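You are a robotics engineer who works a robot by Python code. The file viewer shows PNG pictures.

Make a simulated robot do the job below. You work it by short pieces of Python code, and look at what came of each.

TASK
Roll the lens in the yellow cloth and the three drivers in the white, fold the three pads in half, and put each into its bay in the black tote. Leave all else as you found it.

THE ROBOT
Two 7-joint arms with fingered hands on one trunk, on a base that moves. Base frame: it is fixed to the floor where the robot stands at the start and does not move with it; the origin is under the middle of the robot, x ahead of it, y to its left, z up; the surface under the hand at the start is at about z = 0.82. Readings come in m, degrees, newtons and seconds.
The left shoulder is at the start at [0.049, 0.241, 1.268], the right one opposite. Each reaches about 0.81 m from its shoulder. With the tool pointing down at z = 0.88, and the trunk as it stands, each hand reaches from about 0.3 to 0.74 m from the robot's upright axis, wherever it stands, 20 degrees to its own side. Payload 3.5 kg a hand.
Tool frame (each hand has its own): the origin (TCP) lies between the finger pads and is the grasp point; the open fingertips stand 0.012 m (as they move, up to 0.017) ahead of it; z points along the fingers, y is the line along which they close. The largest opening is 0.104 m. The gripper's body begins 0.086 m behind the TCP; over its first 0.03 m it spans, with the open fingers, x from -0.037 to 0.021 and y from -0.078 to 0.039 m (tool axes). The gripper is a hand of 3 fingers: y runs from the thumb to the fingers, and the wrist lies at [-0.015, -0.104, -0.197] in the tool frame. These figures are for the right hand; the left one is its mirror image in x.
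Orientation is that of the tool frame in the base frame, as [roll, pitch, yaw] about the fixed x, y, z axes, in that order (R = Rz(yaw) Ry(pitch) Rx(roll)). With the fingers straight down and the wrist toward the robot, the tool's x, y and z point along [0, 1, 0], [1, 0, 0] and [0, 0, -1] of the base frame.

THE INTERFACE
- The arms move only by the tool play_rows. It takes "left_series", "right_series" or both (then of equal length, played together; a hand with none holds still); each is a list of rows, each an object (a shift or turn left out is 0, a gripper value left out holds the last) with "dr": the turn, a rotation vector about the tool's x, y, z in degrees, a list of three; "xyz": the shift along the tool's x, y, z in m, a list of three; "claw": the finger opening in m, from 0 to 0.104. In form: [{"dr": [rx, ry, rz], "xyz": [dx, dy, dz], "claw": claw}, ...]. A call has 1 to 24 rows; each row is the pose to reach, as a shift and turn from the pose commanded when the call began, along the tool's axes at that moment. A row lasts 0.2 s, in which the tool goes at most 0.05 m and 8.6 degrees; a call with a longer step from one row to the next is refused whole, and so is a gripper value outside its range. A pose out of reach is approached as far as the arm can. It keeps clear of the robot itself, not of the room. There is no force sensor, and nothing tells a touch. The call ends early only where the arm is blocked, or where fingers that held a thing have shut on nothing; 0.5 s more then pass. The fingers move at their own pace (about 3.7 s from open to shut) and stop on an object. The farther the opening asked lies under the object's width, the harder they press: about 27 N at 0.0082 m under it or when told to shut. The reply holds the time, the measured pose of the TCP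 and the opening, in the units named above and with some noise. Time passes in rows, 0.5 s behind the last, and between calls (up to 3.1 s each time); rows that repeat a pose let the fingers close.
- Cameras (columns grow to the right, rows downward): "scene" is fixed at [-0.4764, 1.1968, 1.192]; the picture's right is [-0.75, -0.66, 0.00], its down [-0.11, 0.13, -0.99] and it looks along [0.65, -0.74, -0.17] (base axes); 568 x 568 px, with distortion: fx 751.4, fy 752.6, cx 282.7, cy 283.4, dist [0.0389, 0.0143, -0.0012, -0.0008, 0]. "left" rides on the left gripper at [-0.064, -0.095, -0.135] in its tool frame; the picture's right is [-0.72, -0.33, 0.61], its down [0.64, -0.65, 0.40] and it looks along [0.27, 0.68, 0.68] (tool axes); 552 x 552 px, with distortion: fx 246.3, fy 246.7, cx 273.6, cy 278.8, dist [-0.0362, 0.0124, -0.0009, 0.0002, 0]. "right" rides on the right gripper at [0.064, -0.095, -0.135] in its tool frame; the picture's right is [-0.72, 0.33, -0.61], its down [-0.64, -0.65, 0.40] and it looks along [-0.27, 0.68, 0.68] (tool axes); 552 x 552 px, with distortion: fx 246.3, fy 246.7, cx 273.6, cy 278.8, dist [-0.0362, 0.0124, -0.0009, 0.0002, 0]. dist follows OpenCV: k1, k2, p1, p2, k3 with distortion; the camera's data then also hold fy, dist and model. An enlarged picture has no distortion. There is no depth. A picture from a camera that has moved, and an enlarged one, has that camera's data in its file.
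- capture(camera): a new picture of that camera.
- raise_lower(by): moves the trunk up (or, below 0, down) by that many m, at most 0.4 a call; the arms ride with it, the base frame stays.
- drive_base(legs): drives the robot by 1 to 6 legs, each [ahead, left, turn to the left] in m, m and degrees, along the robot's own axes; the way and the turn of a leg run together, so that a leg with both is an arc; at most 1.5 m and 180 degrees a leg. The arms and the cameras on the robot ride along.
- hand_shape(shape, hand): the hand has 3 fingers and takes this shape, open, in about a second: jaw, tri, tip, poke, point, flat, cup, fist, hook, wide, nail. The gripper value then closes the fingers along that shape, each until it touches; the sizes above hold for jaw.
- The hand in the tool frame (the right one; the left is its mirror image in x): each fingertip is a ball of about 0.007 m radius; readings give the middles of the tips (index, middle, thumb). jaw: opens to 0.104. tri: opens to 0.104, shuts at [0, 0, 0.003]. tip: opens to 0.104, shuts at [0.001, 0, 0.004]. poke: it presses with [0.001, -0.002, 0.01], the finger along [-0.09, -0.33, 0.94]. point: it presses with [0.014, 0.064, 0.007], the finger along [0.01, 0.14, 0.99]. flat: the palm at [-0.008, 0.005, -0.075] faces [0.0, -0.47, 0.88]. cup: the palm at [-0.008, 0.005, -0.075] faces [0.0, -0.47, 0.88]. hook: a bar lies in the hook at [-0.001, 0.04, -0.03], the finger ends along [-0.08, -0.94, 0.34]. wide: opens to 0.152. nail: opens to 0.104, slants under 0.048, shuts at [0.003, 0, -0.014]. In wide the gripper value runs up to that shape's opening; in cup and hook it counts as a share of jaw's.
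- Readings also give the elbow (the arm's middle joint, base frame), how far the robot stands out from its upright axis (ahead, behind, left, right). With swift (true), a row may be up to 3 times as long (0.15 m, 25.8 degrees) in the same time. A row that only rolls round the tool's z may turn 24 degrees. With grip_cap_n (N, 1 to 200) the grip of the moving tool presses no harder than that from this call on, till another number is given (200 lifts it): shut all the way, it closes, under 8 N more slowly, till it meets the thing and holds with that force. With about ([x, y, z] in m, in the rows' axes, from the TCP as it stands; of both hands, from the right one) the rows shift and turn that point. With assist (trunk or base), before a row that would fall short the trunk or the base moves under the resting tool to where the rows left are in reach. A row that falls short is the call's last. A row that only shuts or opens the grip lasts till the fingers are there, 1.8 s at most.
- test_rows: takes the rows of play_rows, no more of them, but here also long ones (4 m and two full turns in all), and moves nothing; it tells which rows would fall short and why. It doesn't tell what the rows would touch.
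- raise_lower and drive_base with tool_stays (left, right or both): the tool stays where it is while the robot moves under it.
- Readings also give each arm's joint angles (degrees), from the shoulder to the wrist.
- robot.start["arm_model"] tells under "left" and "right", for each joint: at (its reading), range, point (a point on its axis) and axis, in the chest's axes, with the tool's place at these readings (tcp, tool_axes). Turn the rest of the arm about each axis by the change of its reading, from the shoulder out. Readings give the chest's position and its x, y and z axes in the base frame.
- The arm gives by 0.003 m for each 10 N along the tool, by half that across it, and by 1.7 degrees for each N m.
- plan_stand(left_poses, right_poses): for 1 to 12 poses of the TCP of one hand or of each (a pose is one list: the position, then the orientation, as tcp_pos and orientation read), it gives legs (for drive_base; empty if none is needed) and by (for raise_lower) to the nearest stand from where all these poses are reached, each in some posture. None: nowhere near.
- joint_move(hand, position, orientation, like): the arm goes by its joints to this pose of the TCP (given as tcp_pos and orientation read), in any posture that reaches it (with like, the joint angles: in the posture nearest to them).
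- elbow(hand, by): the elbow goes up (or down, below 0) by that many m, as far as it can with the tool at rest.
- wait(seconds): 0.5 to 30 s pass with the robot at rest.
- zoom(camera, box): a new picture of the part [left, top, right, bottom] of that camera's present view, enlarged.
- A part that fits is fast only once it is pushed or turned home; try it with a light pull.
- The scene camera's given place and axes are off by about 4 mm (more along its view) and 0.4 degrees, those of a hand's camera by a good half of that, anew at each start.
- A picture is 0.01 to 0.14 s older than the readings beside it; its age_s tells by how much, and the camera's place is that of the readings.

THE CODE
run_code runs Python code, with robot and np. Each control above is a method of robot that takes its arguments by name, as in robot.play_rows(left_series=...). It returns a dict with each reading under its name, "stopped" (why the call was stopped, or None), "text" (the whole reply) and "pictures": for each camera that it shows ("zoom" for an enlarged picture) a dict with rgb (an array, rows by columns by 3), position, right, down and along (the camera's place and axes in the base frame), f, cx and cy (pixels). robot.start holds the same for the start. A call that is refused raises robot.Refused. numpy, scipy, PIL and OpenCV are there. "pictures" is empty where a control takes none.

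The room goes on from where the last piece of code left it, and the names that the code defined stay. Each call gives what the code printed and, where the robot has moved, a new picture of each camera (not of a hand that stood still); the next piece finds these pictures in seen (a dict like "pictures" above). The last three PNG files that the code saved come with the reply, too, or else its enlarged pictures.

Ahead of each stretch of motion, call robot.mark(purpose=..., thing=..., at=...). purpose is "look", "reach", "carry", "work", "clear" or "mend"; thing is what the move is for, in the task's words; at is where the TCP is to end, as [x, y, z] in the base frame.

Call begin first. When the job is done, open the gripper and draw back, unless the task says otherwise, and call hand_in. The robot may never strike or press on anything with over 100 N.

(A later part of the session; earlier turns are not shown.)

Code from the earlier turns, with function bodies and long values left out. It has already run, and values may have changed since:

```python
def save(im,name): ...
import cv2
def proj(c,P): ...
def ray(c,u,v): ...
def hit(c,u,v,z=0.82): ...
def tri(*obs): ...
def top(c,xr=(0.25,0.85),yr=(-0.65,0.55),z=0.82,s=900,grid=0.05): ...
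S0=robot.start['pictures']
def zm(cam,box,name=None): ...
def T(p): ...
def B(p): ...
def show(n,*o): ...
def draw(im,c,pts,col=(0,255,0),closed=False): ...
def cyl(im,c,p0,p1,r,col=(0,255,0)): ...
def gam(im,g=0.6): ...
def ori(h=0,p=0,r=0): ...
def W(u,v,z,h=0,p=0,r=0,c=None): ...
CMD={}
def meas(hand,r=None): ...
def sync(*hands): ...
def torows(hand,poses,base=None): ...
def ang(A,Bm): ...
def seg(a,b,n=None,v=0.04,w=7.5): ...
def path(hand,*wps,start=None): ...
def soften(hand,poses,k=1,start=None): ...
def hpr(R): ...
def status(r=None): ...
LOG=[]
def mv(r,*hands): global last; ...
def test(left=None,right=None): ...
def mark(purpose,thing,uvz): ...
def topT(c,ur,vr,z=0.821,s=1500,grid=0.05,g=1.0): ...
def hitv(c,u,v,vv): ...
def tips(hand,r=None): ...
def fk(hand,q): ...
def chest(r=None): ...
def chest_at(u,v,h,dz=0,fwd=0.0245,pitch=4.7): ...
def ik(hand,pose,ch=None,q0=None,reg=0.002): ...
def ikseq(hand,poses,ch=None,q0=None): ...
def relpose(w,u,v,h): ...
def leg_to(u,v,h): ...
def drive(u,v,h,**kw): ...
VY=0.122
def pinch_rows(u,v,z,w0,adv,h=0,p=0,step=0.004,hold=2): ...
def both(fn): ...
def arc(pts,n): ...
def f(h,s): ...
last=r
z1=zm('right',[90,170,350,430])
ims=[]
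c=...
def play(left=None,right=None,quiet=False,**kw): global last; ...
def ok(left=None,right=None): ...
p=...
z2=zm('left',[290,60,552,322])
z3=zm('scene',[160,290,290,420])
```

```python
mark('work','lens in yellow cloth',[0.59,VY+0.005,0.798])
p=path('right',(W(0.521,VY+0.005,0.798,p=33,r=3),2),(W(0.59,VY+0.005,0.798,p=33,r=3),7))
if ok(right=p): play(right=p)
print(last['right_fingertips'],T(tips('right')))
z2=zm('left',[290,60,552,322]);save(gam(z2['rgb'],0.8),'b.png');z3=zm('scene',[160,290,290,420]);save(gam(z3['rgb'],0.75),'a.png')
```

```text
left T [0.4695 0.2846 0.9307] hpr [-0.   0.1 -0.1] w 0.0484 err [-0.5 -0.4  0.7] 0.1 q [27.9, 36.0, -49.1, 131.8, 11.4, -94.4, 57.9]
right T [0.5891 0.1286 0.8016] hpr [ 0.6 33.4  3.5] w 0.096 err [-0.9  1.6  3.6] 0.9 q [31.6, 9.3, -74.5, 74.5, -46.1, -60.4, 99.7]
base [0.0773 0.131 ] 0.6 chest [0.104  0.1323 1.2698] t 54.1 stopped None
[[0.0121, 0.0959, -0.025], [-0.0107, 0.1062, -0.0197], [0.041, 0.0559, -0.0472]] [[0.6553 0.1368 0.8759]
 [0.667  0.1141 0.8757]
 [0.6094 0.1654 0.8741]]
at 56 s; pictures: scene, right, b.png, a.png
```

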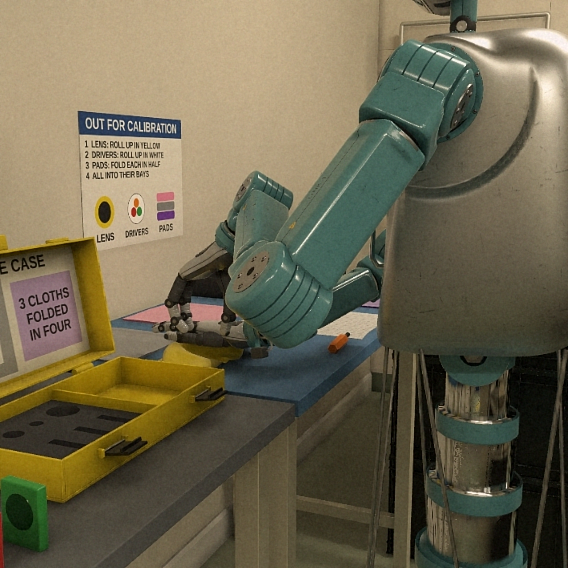

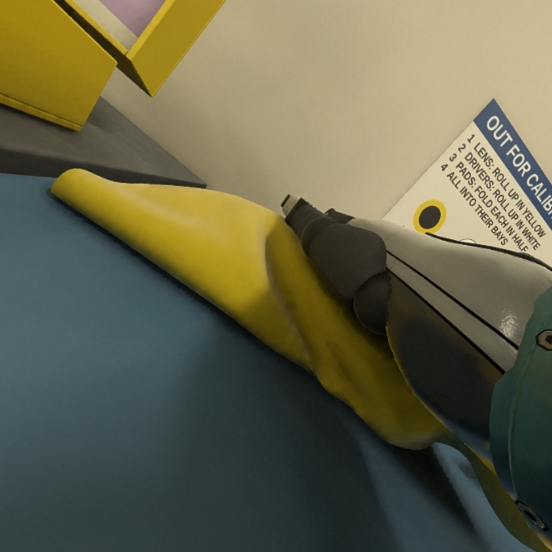

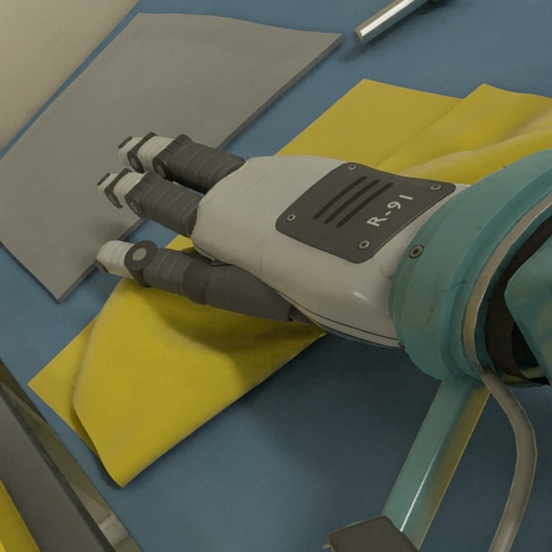

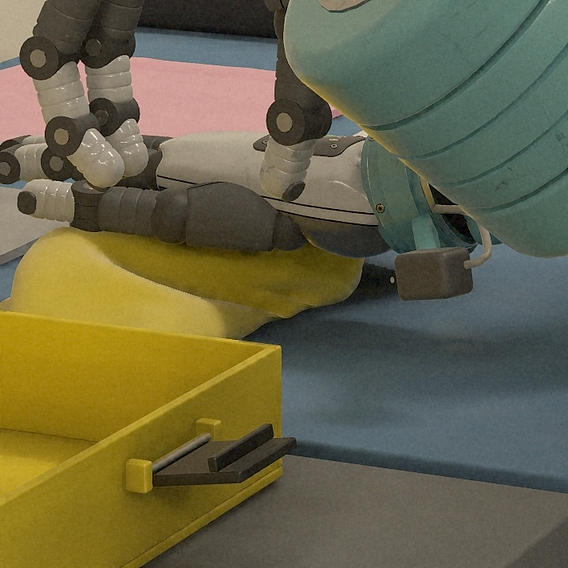

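```python
z1=zm('right',[220,180,552,512]);save(gam(z1['rgb'],0.55),'b.png');z3=zm('scene',[205,325,285,405]);save(gam(z3['rgb'],0.6),'a.png')
save(topT(seen['left'],(0.42,0.72),(-0.06,0.30),z=0.835,s=2000,grid=0.02,g=0.8),'c.png')
print(T(hit(seen['right'],410,448,0.825)),T(hit(seen['right'],312,375,0.823)),T(hit(seen['right'],55,195,0.823)))
```

```text
[0.5142 0.062  0.825 ] [0.5233 0.1224 0.823 ] [0.5228 0.2391 0.823 ]
at 59 s; pictures: b.png, a.png, c.png
```

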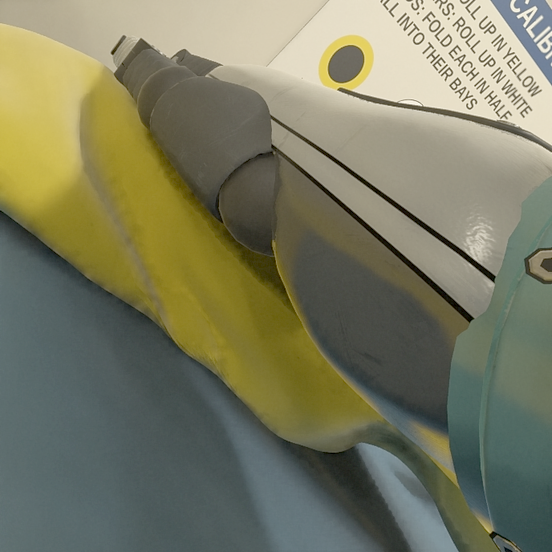

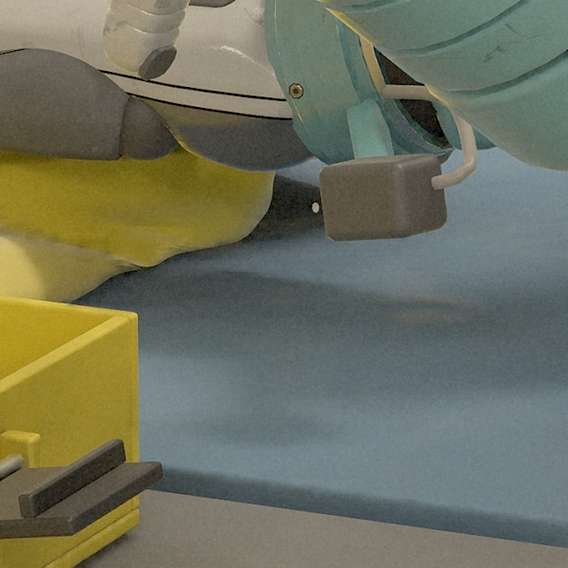

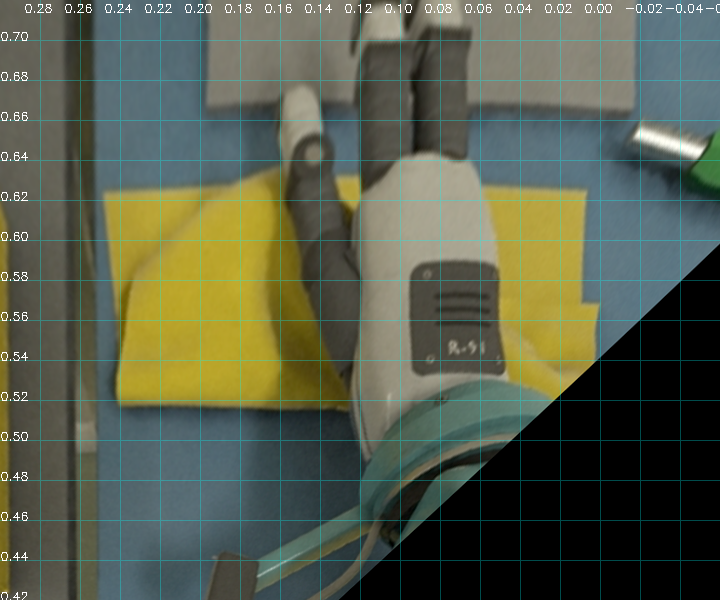

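```python
mark('mend','lens in yellow cloth',[0.555,VY,0.895])
p=path('right',(W(0.588,VY+0.005,0.83,p=31,r=3),2),(W(0.555,VY,0.895,p=10),4))
if ok(right=p): play(right=p)
r=robot.hand_shape(shape='jaw',hand='right'); last=r; status()
cl=robot.capture(camera='left')['pictures']['left'];cr=robot.capture(camera='right')['pictures']['right']
save(np.hstack([topT(cr,(0.44,0.72),(-0.06,0.30),z=0.835,s=1700,grid=0.02,g=0.8),topT(cl,(0.44,0.72),(-0.06,0.30),z=0.835,s=1700,grid=0.02,g=0.8)]),'c.png')
z2=zm('left',[290,60,552,322]);save(gam(z2['rgb'],0.8),'b.png');z3=zm('scene',[160,290,290,420]);save(gam(z3['rgb'],0.75),'a.png')
```

```text
left T [0.47   0.2848 0.9305] hpr [-0.   0.1 -0.1] w 0.0484 err [ 0.  -0.2  0.5] 0.1 q [27.9, 36.0, -49.0, 131.8, 11.4, -94.5, 57.9]
right T [0.5543 0.1223 0.895 ] hpr [ 0.  10.   0.2] w 0.096 err [-0.7  0.3  0. ] 0.2 q [38.4, 12.4, -64.1, 101.8, -6.8, -85.2, 65.6]
base [0.0773 0.131 ] 0.6 chest [0.1047 0.1324 1.2695] t 60.4 stopped None
left T [0.47   0.2847 0.9306] hpr [-0.   0.1 -0.2] w 0.0484 err [-0.  -0.3  0.6] 0.2 q [27.9, 36.0, -49.0, 131.8, 11.4, -94.5, 57.9]
right T [0.5547 0.1224 0.8948] hpr [ 0.  10.1  0.2] w 0.0974 err [-0.3  0.4 -0.2] 0.2 q [38.4, 12.3, -64.1, 101.6, -6.9, -85.1, 65.7]
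base [0.0773 0.131 ] 0.6 chest [0.1046 0.1323 1.2695] t 61.3 stopped None
at 65 s; pictures: scene, right, c.png, b.png, a.png
```

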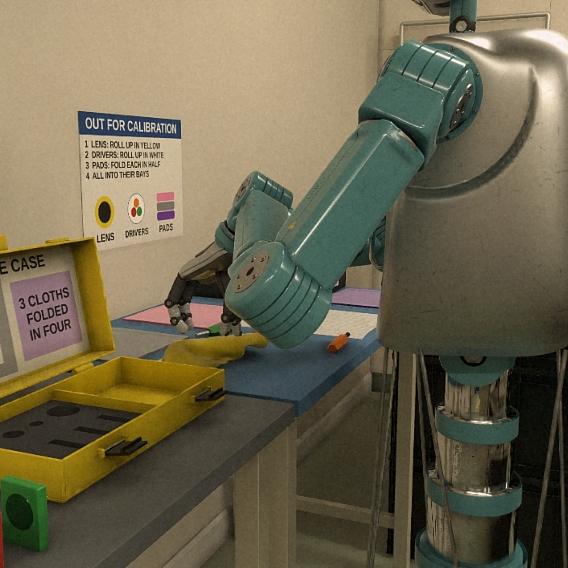

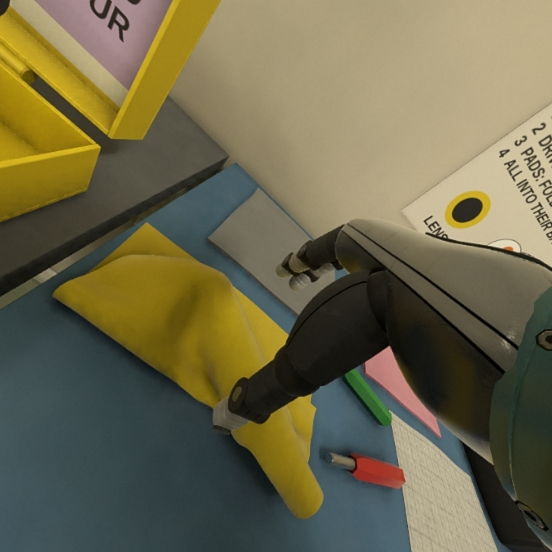

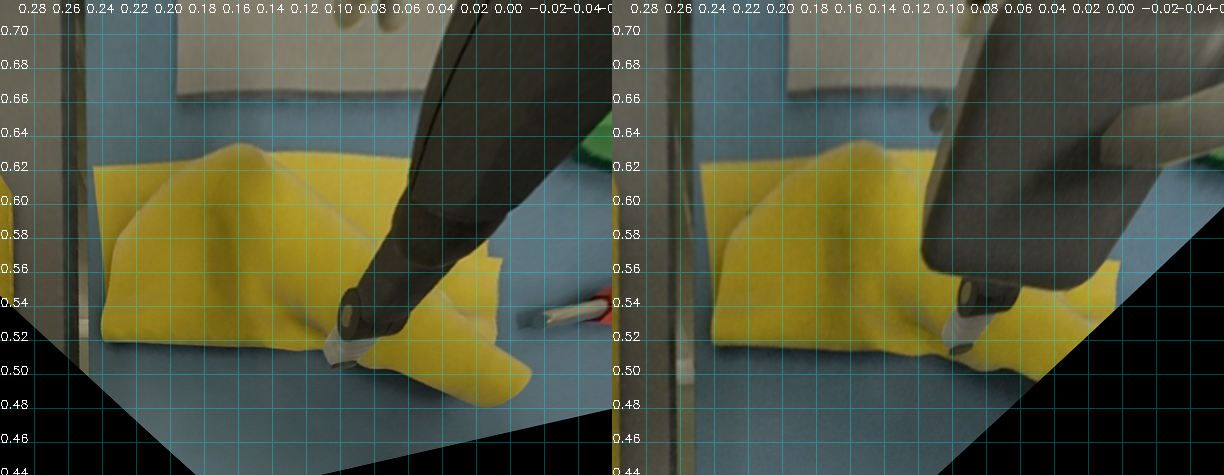

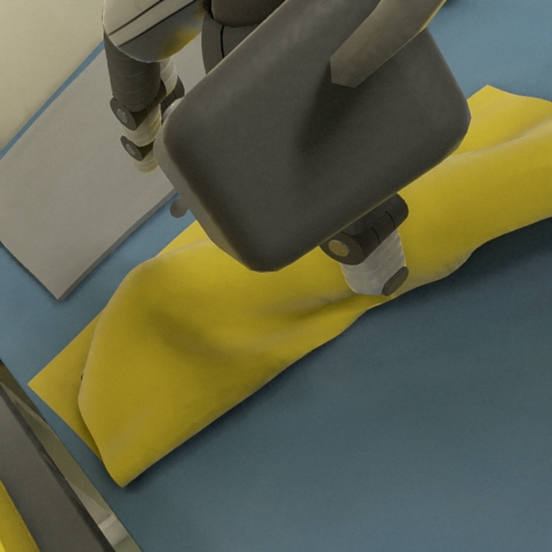

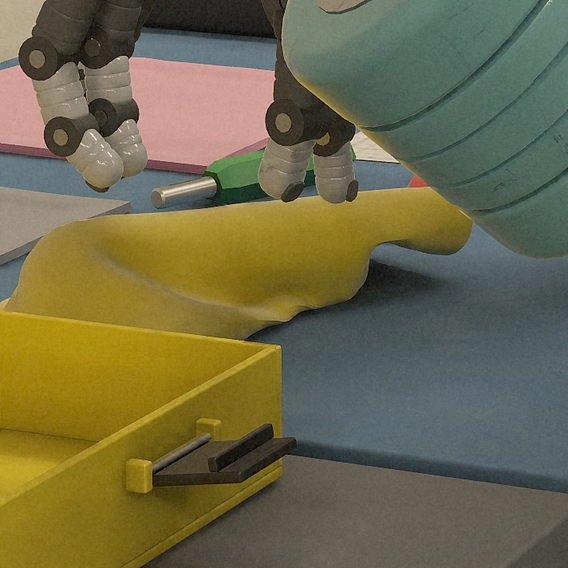

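```python
z1=zm('right',[40,200,360,520]); z2=zm('left',[290,100,552,362]); z3=zm('scene',[150,290,280,420])
def lensfit(u,v,a,r=0.023,cams=None,name='a.png',L=0.06,z=0.843):
    d=np.array([np.sin(np.radians(a)),np.cos(np.radians(a)),0]);c0=np.array([u,v,z]);ims=[]
    for c in cams or (z1,z2,z3):
        im=gam(c['rgb'],0.8); cyl(im,c,B(c0-L*d),B(c0+L*d),r); ims.append(im[:552,:552])
    save(np.hstack(ims),name)
lensfit(0.56,0.122,40)
save(gam(z1['rgb'],0.9),'b.png')
```

```text
at 68 s; pictures: a.png, b.png
```

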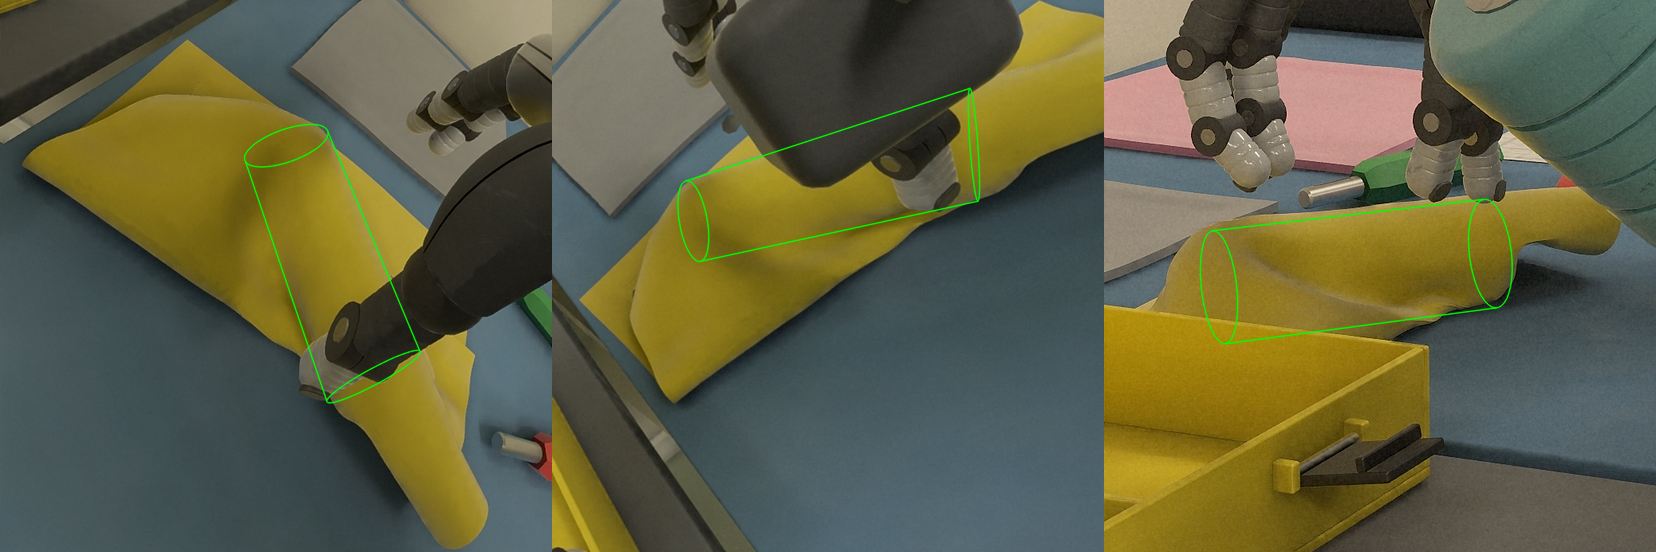

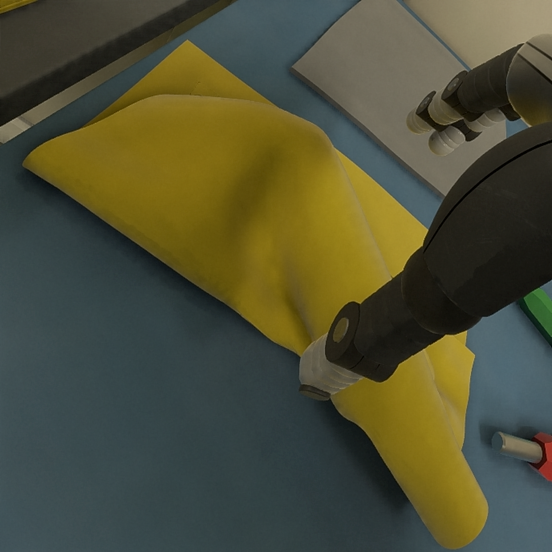

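```python
def G(u,v,z,h=0,p=0,c=None,d=0.008,dy=0.0,r=0):
    "pose whose grip centre (d ahead of the TCP, dy along tool y) is at u,v,z"
    R=ori(h,p,r); return (B([u,v,z])-R@np.array([0,dy,d]),R,c)
mark('mend','lens in yellow cloth',[0.555,0.125,0.85])
p=path('right',(G(0.56,0.121,0.885,h=-38,p=15,c=0.075),5),(G(0.56,0.121,0.858,h=-40,p=18,c=0.066),2),(G(0.56,0.121,0.844,h=-40,p=18,c=0.06),2),(G(0.56,0.121,0.843,h=-40,p=20,c=0.03),6))
p2=[G(0.521+0.056*np.sin(np.radians(a))-0.004*(1-a/40),0.076+0.056*np.cos(np.radians(a))+0.002*a/40-0.006*(1-a/40),0.845,h=-a,p=20) for a in np.linspace(35,0,8)]
if ok(right=p+p2): play(right=p,grip_cap_n=14)
print(T(tips('right')))
z1=zm('right',[40,200,360,520]); z2=zm('left',[290,100,552,362]); z3=zm('scene',[150,290,280,420]); lensfit(0.56,0.121,40)
```

```text
left T [0.4696 0.2848 0.9307] hpr [-0.   0.1 -0.2] w 0.0484 err [-0.4 -0.2  0.7] 0.2 q [27.9, 36.0, -49.0, 131.9, 11.4, -94.6, 57.9]
right T [0.5577 0.1242 0.8521] hpr [-39.7  19.8   0. ] w 0.0379 err [-0.2  1.5  1.6] 0.4 q [49.1, -6.6, -84.4, 68.0, -8.1, -106.9, 110.9]
base [0.0773 0.131 ] 0.6 chest [0.1042 0.1325 1.2692] t 72.5 stopped None
[[0.5805 0.1128 0.8566]
 [0.5703 0.0993 0.8574]
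 [0.5382 0.1405 0.8399]]
at 73 s; pictures: scene, right, a.png
```

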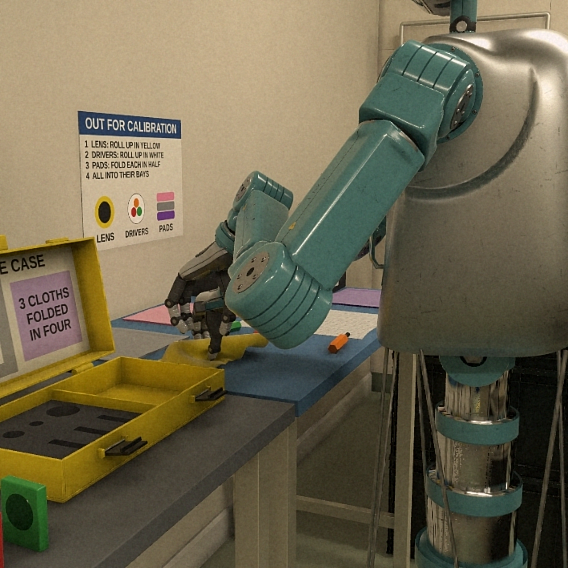

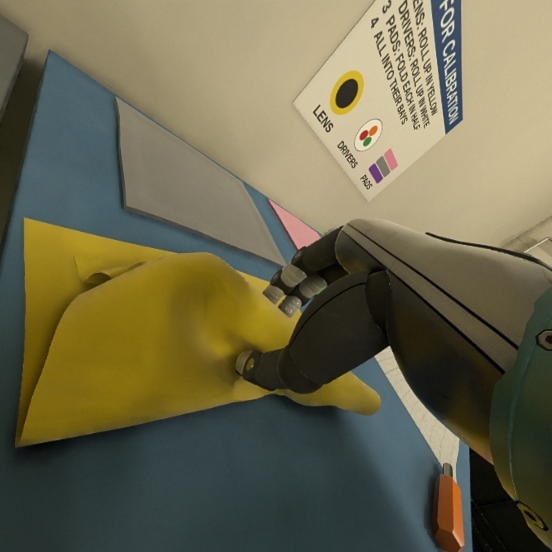

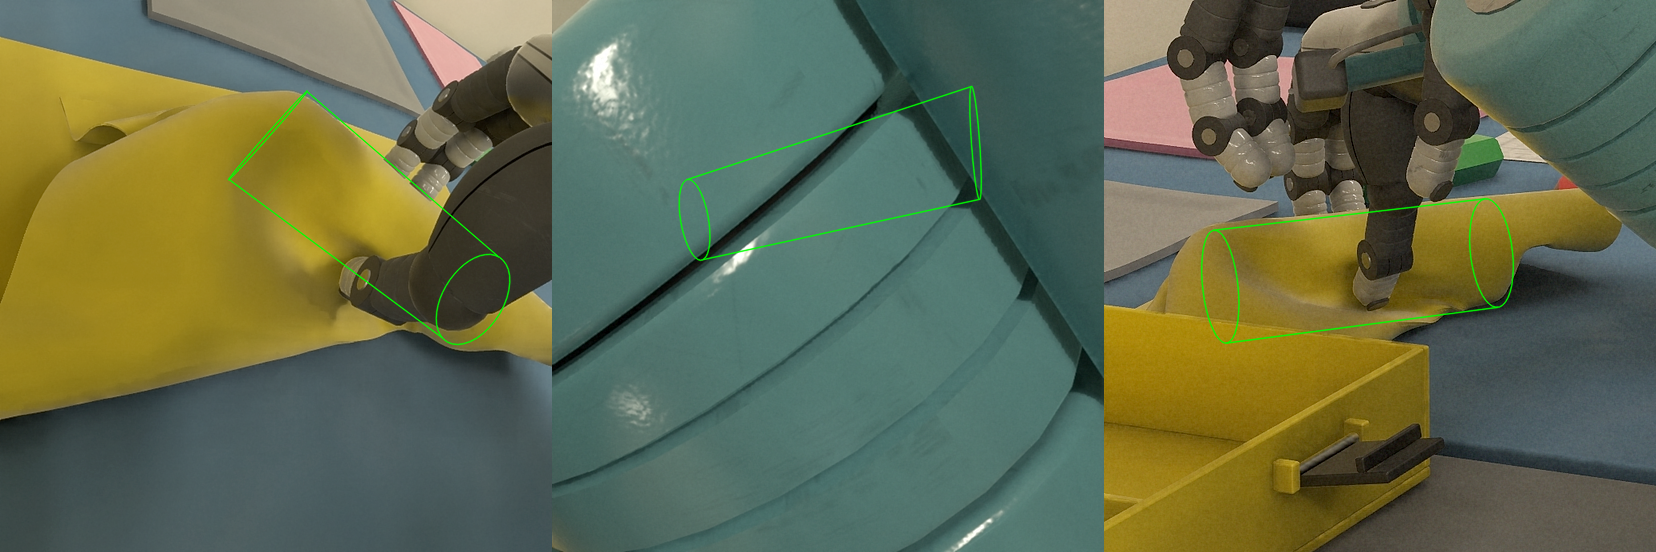

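```python
mark('mend','lens in yellow cloth',[0.513,0.126,0.855])
p2=[G(0.521+0.06*np.sin(np.radians(a))-0.004*(1-a/40),0.075+0.06*np.cos(np.radians(a))-0.009*(1-a/40),0.847,h=-a,p=20) for a in np.linspace(35,0,8)]
play(right=p2)
print(T(tips('right')))
z1=zm('right',[40,200,360,520]); z2=zm('left',[290,100,552,362]); z3=zm('scene',[150,290,280,420]); lensfit(0.517,0.126,0)
```

```text
left T [0.4698 0.2848 0.9304] hpr [-0.   0.1 -0.2] w 0.0484 err [-0.2 -0.2  0.4] 0.2 q [27.9, 36.0, -49.0, 131.8, 11.4, -94.4, 57.9]
right T [0.5163 0.1271 0.8592] hpr [ 0.1 20.7 -0.1] w 0.0343 err [2.1 1.1 4.7] 0.7 q [53.3, 15.9, -98.9, 102.8, -11.3, -88.9, 99.2]
base [0.0773 0.131 ] 0.6 chest [0.1045 0.1324 1.2696] t 74.5 stopped None
[[0.5411 0.1328 0.8641]
 [0.5402 0.1158 0.8645]
 [0.4952 0.1282 0.8491]]
at 75 s; pictures: scene, right, a.png
```

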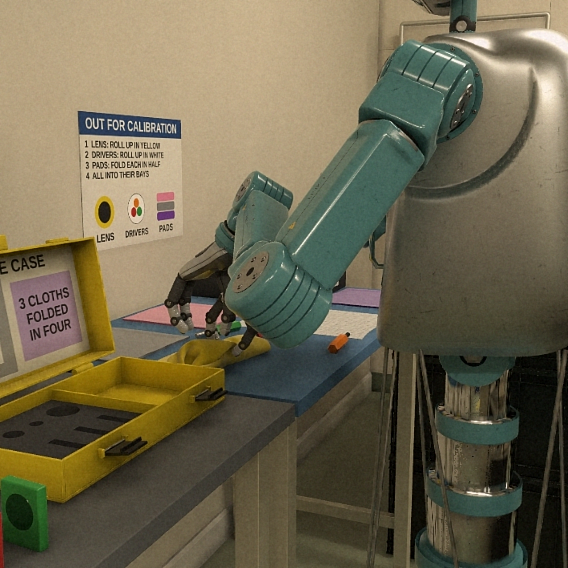

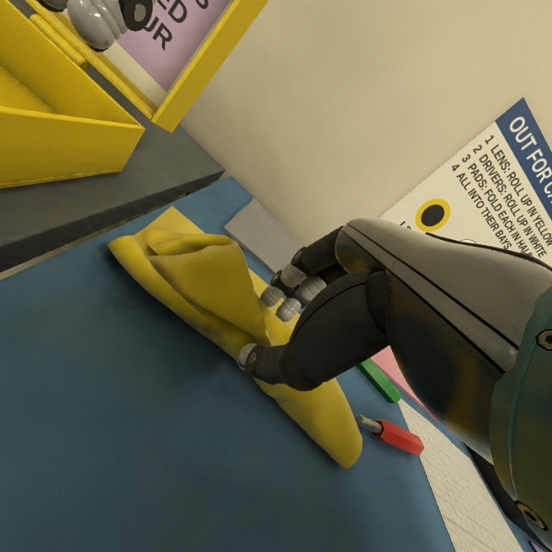

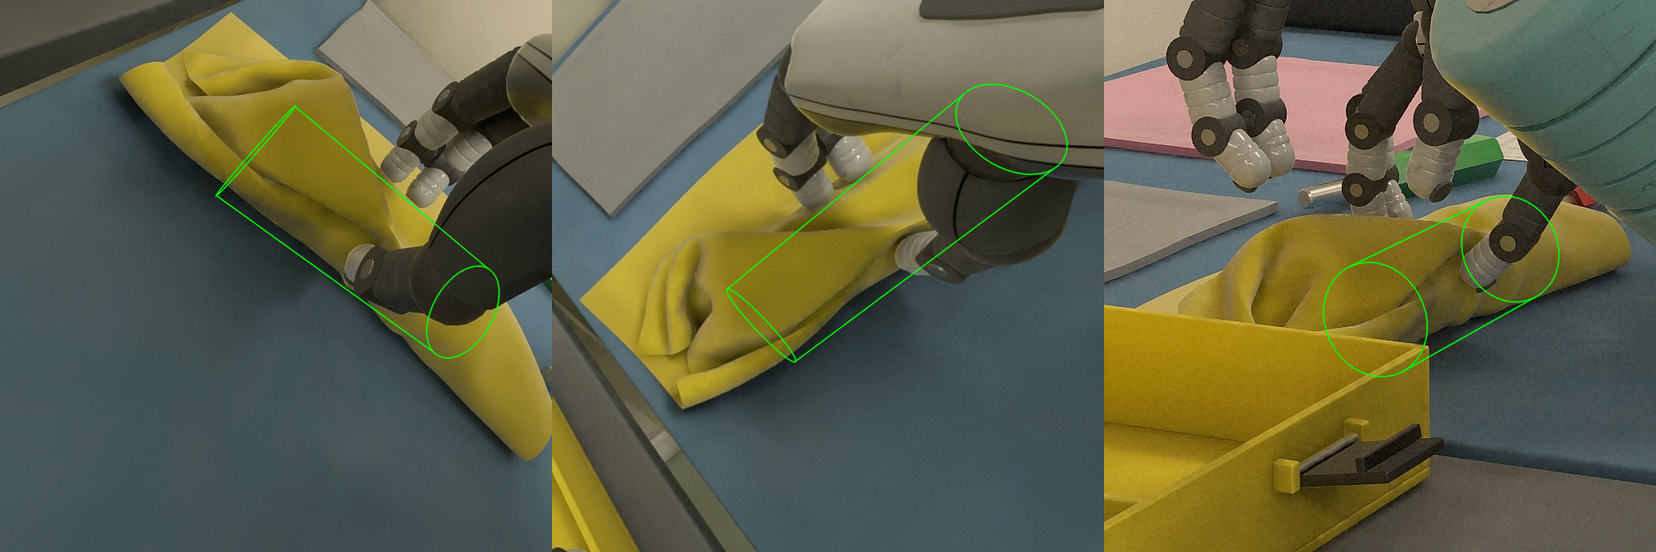

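```python
mark('mend','lens in yellow cloth',[0.525,0.11,0.90])
p=path('right',(G(0.519,0.126,0.853,p=20,c=0.06),4),(G(0.53,0.11,0.905,p=5,c=0.075),3))
play(right=p)
z1=zm('right',[20,190,380,550]); z2=zm('left',[290,100,552,362]); z3=zm('scene',[150,290,280,420]); lensfit(0.53,0.122,22)
cl=robot.capture(camera='left')['pictures']['left'];cr=robot.capture(camera='right')['pictures']['right']
save(np.hstack([topT(cr,(0.44,0.72),(-0.06,0.30),z=0.835,s=1700,grid=0.02,g=0.8),topT(cl,(0.44,0.72),(-0.06,0.30),z=0.835,s=1700,grid=0.02,g=0.8)]),'c.png')
```

```text
left T [0.4699 0.2848 0.9306] hpr [-0.   0.1 -0.2] w 0.0484 err [-0.1 -0.2  0.6] 0.2 q [28.0, 36.0, -49.0, 131.9, 11.4, -94.6, 57.9]
right T [0.529  0.1102 0.9133] hpr [0.2 5.1 0.1] w 0.0753 err [-0.3  0.2  0.3] 0.2 q [61.5, 20.4, -87.1, 109.0, 15.7, -89.6, 87.3]
base [0.0773 0.131 ] 0.6 chest [0.1046 0.1324 1.2691] t 76.8 stopped None
at 77 s; pictures: scene, right, a.png, c.png
```

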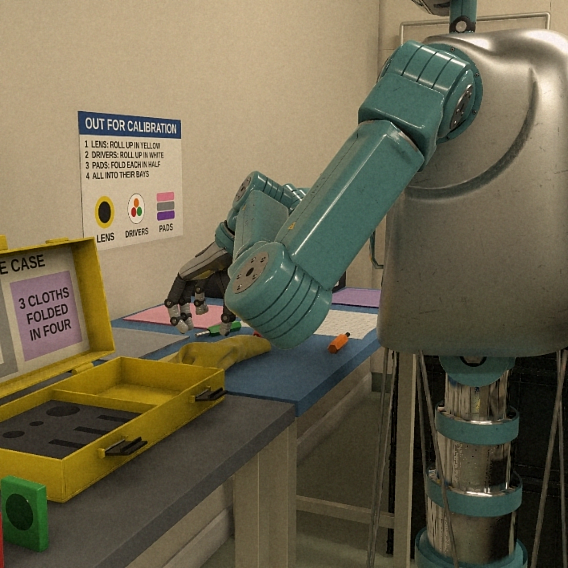

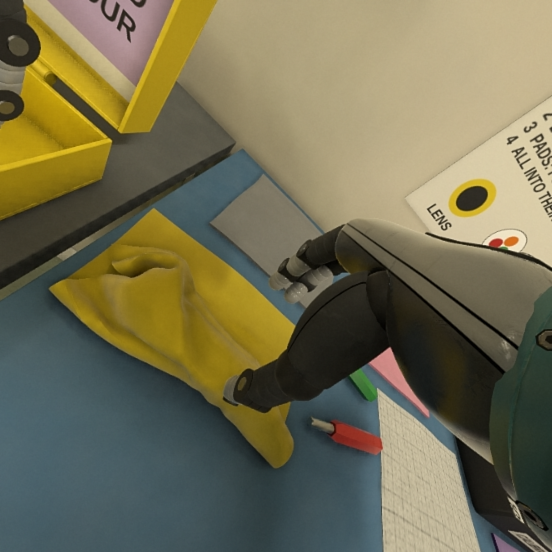

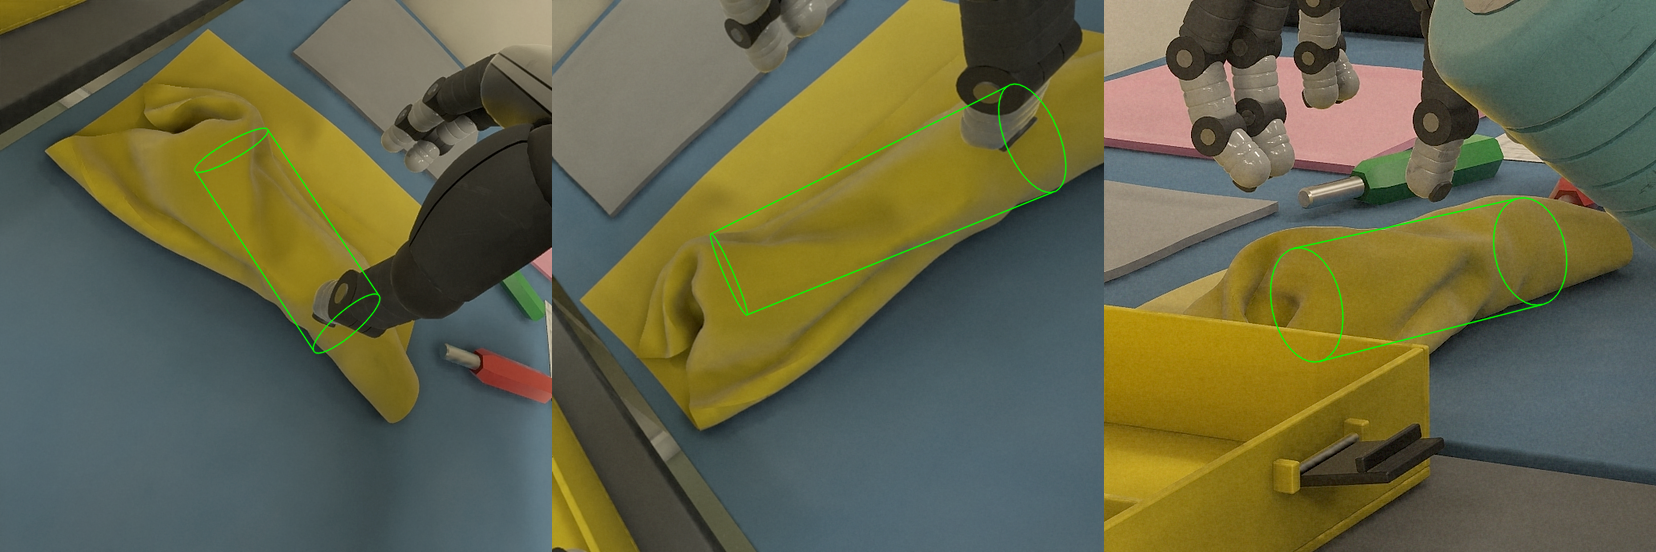

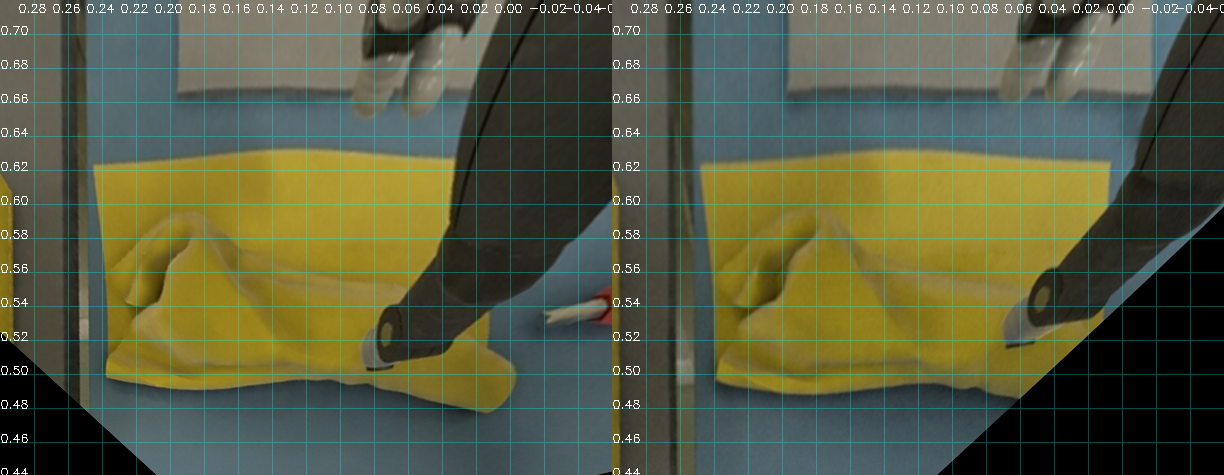

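```python
for r in LOG:
    if abs(r['time_s']-16.9)<0.2: rr=r
print(rr['pictures'].keys())
c=rr['pictures']['right']
for uv in[(48,380),(62,370),(40,378),(8,358),(22,345)]: print('leg',T(hit(c,*uv,0.0)))
for zz in(0.05,0.15,0.25):
    pts=np.array([T(hit(c,*uv,zz))[:2] for uv in[(0,390),(50,402),(85,440),(94,490),(80,545)]]); print(zz,np.linalg.norm(pts-[0.077,0.131],axis=1))
save(gam(cv2.resize(c['rgb'][250:552,0:400],None,fx=2,fy=2),0.7),'b.png')
for u,ps in((0.52,(40,-45)),(0.555,(40,-40)),(0.59,(40,-30))):
    print(u,ok(right=[G(u,VY,0.842,p=ps[0],d=0.018),G(u+0.018,VY,0.842,p=0,d=0.018),G(u+0.035,VY,0.842,p=ps[1],d=0.018)]))
lensfit(0.526,0.122,12,r=0.022)
```

```text
dict_keys([])
Traceback (most recent call last):
  File "code40", line 4, in <module>
    c=rr['pictures']['right']
      ~~~~~~~~~~~~~~^^^^^^^^^
KeyError: 'right'
at 77 s; pictures: none, as the robot has not moved
```

```python
def camof(hand,r):
    p,R=meas(hand,r); s=1 if hand=='right' else -1
    p0,Rr=meas(hand,robot.start); c0=S0[hand]; c=dict(c0); c.pop('rgb')
    c['position']=p+R@Rr.T@(c0['position']-p0)
    for k in('right','down','along'): c[k]=R@Rr.T@c0[k]
    return c
c=camof('right',rr)
for uv in[(48,380),(62,370),(40,378),(8,358),(22,345)]: print('leg',T(hit(c,*uv,0.0)))
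for zz in(0.05,0.15,0.25):
    pts=np.array([T(hit(c,*uv,zz))[:2] for uv in[(0,390),(50,402),(85,440),(94,490),(80,545)]]); print(zz,np.linalg.norm(pts-[0.077,0.131],axis=1))
for u,ps in((0.52,(40,-45)),(0.555,(40,-40)),(0.59,(40,-30))):
    print(u,ok(right=[G(u,VY,0.842,p=ps[0],d=0.018),G(u+0.018,VY,0.842,p=0,d=0.018),G(u+0.035,VY,0.842,p=ps[1],d=0.018)]))
lensfit(0.526,0.122,12,r=0.022)
```

```text
leg [0.3558 0.187  0.    ]
leg [0.392  0.1794 0.    ]
leg [0.3511 0.2058 0.    ]
leg [0.3553 0.2996 0.    ]
leg [0.3954 0.3028 0.    ]
0.05 [0.2419 0.2376 0.2371 0.2523 0.2672]
0.15 [0.2346 0.2346 0.233  0.2402 0.246 ]
0.25 [0.2281 0.2317 0.2292 0.2295 0.2271]
0.52 True
right hand would fall short: row 3 (row 3: the arm is stretched; short by 0.003 m and 3.0 degrees; the last pose is in reach with the trunk moved by -0.15 m; with assist the robot looks for a place from which the rows are in reach)
right fingertips at the last pose, as now bent (base frame): [[0.562, 0.317, 0.824], [0.567, 0.301, 0.824], [0.499, 0.291, 0.882]]
0.555 False
0.59 True
at 77 s; pictures: scene, a.png
```

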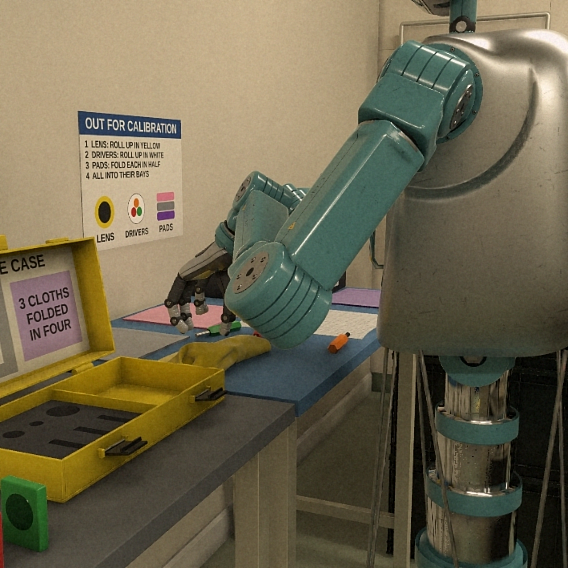

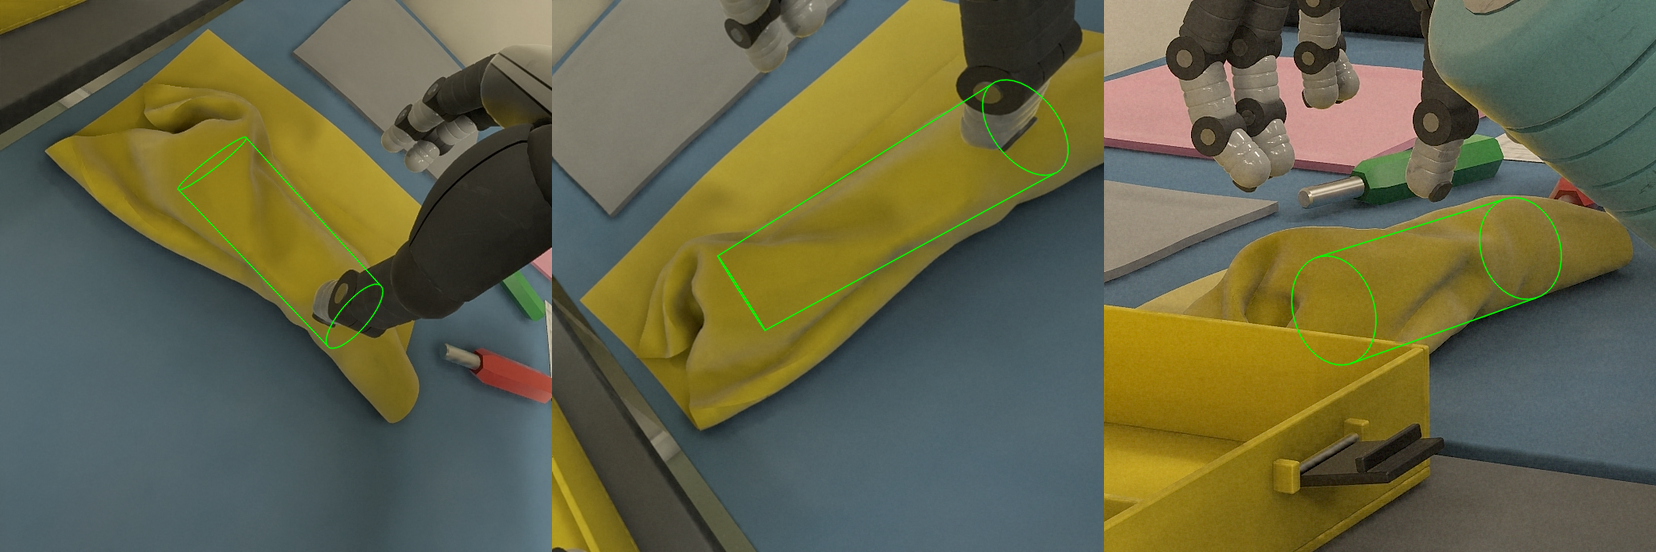

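```python
def stroke(u,v,z,p0,p1,R=0.022,h0=0,h1=0,c=0.036,d=0.018,n=None,dz=0.0,v1=None):
    n=n or int(np.ceil((p0-p1)/7.2)); v1=v if v1 is None else v1
    return [G(u+R*np.radians(p0-p1)*t,v+(v1-v)*t,z+dz*t,h=h0+(h1-h0)*t,p=p0+(p1-p0)*t,c=c,d=d) for t in np.arange(1,n+1)/n]
mark('work','lens in yellow cloth',[0.57,VY,0.853])
p=path('right',(G(0.526,VY,0.845,h=-10,p=36,c=0.046,d=0.048),5),(G(0.526,VY,0.842,h=-11,p=38,c=0.042,d=0.026),2),(G(0.526,VY,0.840,h=-11,p=38,c=0.036,d=0.018),2))
s=stroke(0.526,VY,0.840,38,-45,h0=-11,h1=0,dz=0.001)
if ok(right=p+s): play(right=p+s)
print(T(tips('right')))
z1=zm('right',[20,150,380,510]); z2=zm('left',[290,100,552,362]); z3=zm('scene',[150,290,280,420]); lensfit(0.558,0.122,0,r=0.022)
```

```text
left T [0.4699 0.2846 0.9306] hpr [-0.   0.1 -0.1] w 0.0484 err [-0.1 -0.4  0.6] 0.1 q [27.9, 36.0, -49.0, 131.8, 11.4, -94.5, 57.9]
right T [0.5693 0.1222 0.8543] hpr [ -0.  -43.7  -0.1] w 0.0374 err [-1.3  0.2  0.6] 1.3 q [70.1, -14.4, -66.8, 15.4, 58.9, -80.4, 29.5]
base [0.0773 0.131 ] 0.6 chest [0.1046 0.1322 1.2695] t 82.1 stopped None
[[0.5847 0.1287 0.834 ]
 [0.5846 0.1106 0.8351]
 [0.5477 0.1222 0.8713]]
at 84 s; pictures: scene, right, a.png
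```

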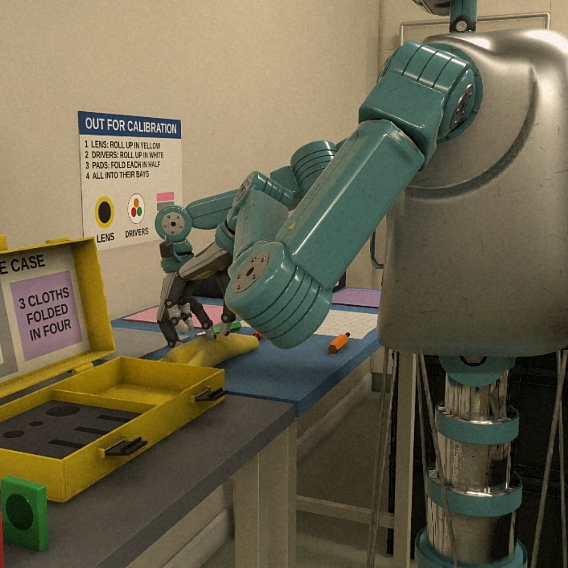

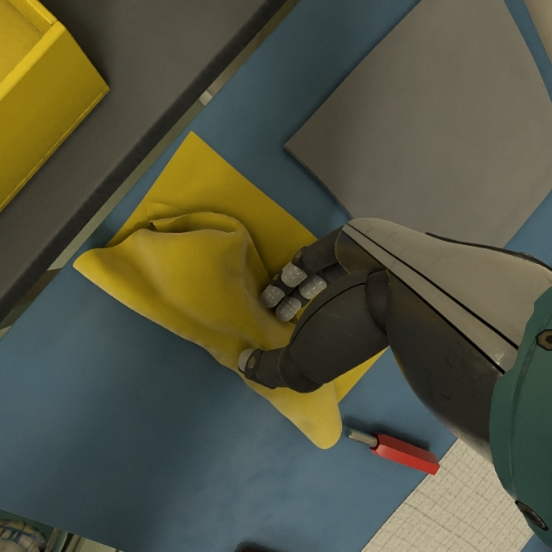

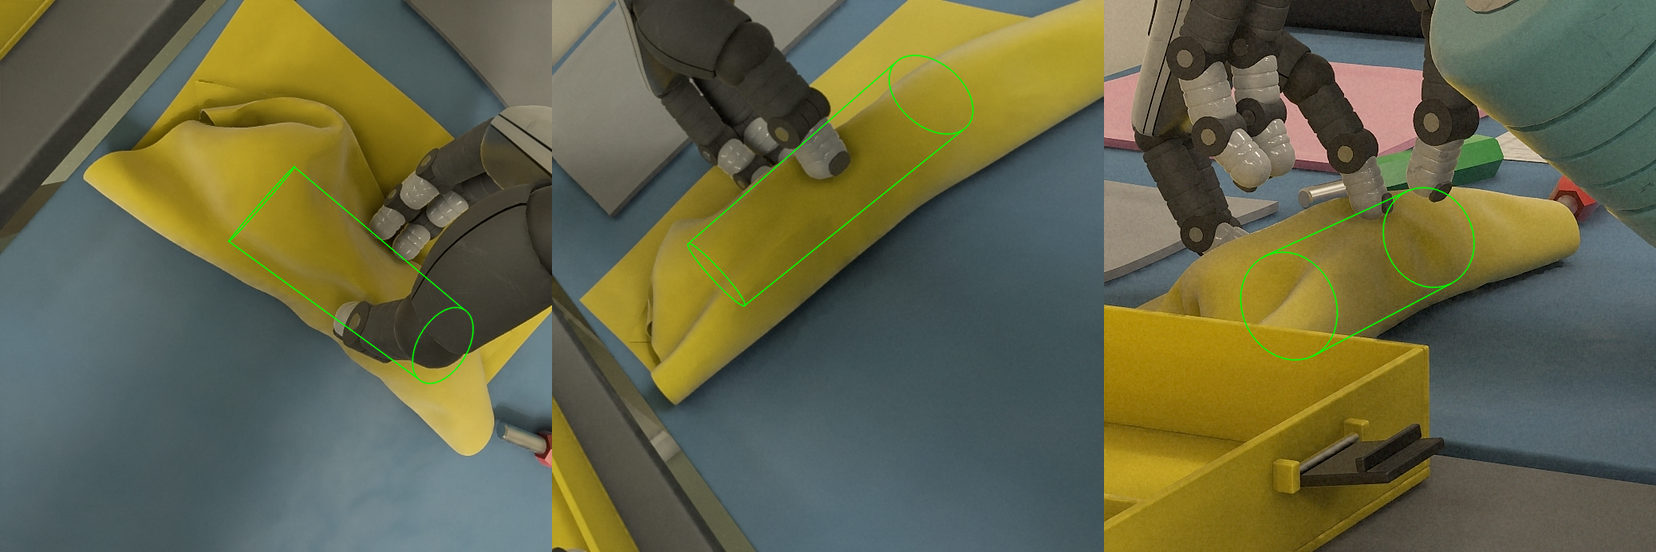

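```python
mark('work','lens in yellow cloth',[0.55,VY,0.885])
p=path('right',(G(0.558,VY,0.846,p=-40,c=0.046,d=0.036),2),(G(0.558,VY,0.846,p=0,c=0.046,d=0.05),6))
play(right=p)
mv(robot.drive_base(legs=[[0.02,0.0,14]],tool_stays='both'))
z1=zm('right',[20,150,380,510]); z2=zm('left',[290,100,552,362]); z3=zm('scene',[150,290,280,420]); lensfit(0.558,0.122,0,r=0.022)
for u,ps in((0.558,(40,-45)),(0.59,(40,-45)),(0.622,(40,-42))):
    print(u,ok(right=[G(u,VY,0.842,p=ps[0],d=0.018),G(u+0.018,VY,0.842,p=0,d=0.018),G(u+0.035,VY,0.842,p=ps[1],d=0.018)]))
```

```text
left T [0.47   0.2848 0.9305] hpr [-0.   0.1 -0.1] w 0.0484 err [ 0.  -0.2  0.5] 0.1 q [27.9, 36.0, -49.0, 131.8, 11.4, -94.5, 57.9]
right T [0.5555 0.1221 0.8954] hpr [-0.1  1.4  0.3] w 0.0456 err [-2.5  0.1 -0.6] 1.4 q [62.0, 16.7, -85.6, 98.2, 20.3, -83.6, 83.8]
base [0.0773 0.131 ] 0.6 chest [0.1047 0.1323 1.2696] t 87.4 stopped None
left T [0.4695 0.2842 0.93  ] hpr [ 0.2  0.1 -0.2] w 0.0484 err [0. 0. 0.] 0.0 q [35.1, 22.9, -57.7, 123.5, 11.2, -93.0, 50.7]
right T [0.555  0.122  0.8954] hpr [0.3 1.5 0.2] w 0.0456 err [0. 0. 0.] 0.0 q [55.8, 34.1, -82.2, 116.0, 16.5, -92.7, 92.8]
base [0.0908 0.136 ] 14.7 chest [0.123  0.1417 1.2693] t 90.1 stopped None
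0.558 True
0.59 True
0.622 True
at 90 s; pictures: scene, right, a.png
```

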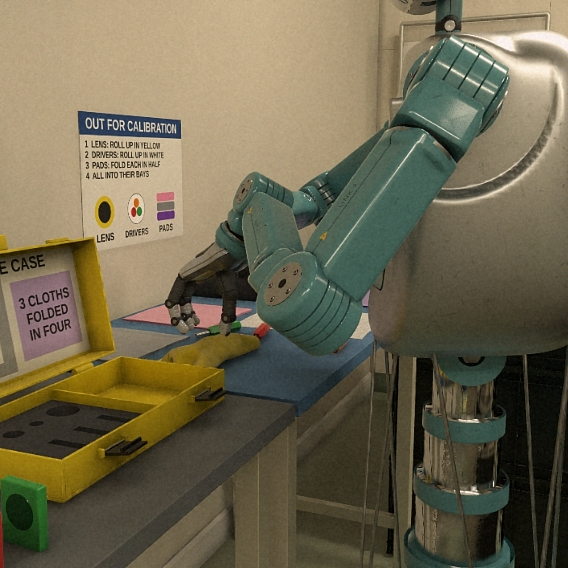

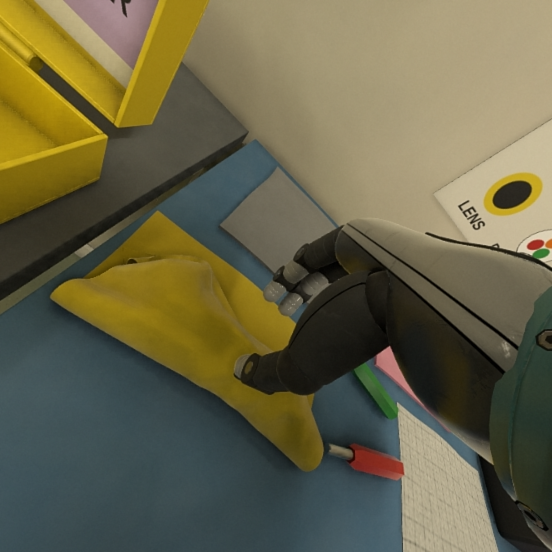

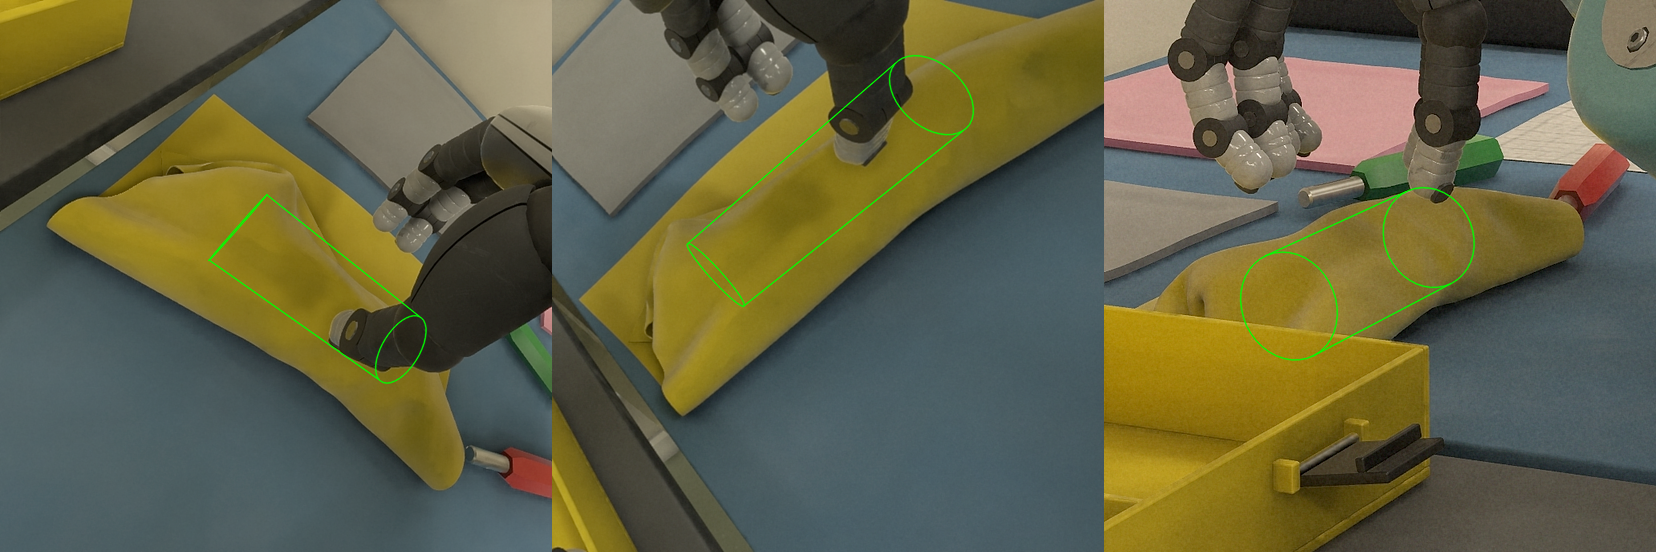

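```python
def tops(ur,vr,z=0.835,s=1700,name='c.png',cams=('right','left')):
    save(np.hstack([topT(robot.capture(camera=k)['pictures'][k],ur,vr,z=z,s=s,grid=0.02,g=0.8) for k in cams]),name)
tops((0.46,0.70),(-0.06,0.30),z=0.843)
lensfit(0.546,0.122,3,r=0.022)
save(np.hstack([gam(z1['rgb'],1.0),gam(z2['rgb'],1.0)]),'b.png')
```

```text
at 90 s; pictures: c.png, a.png, b.png
```

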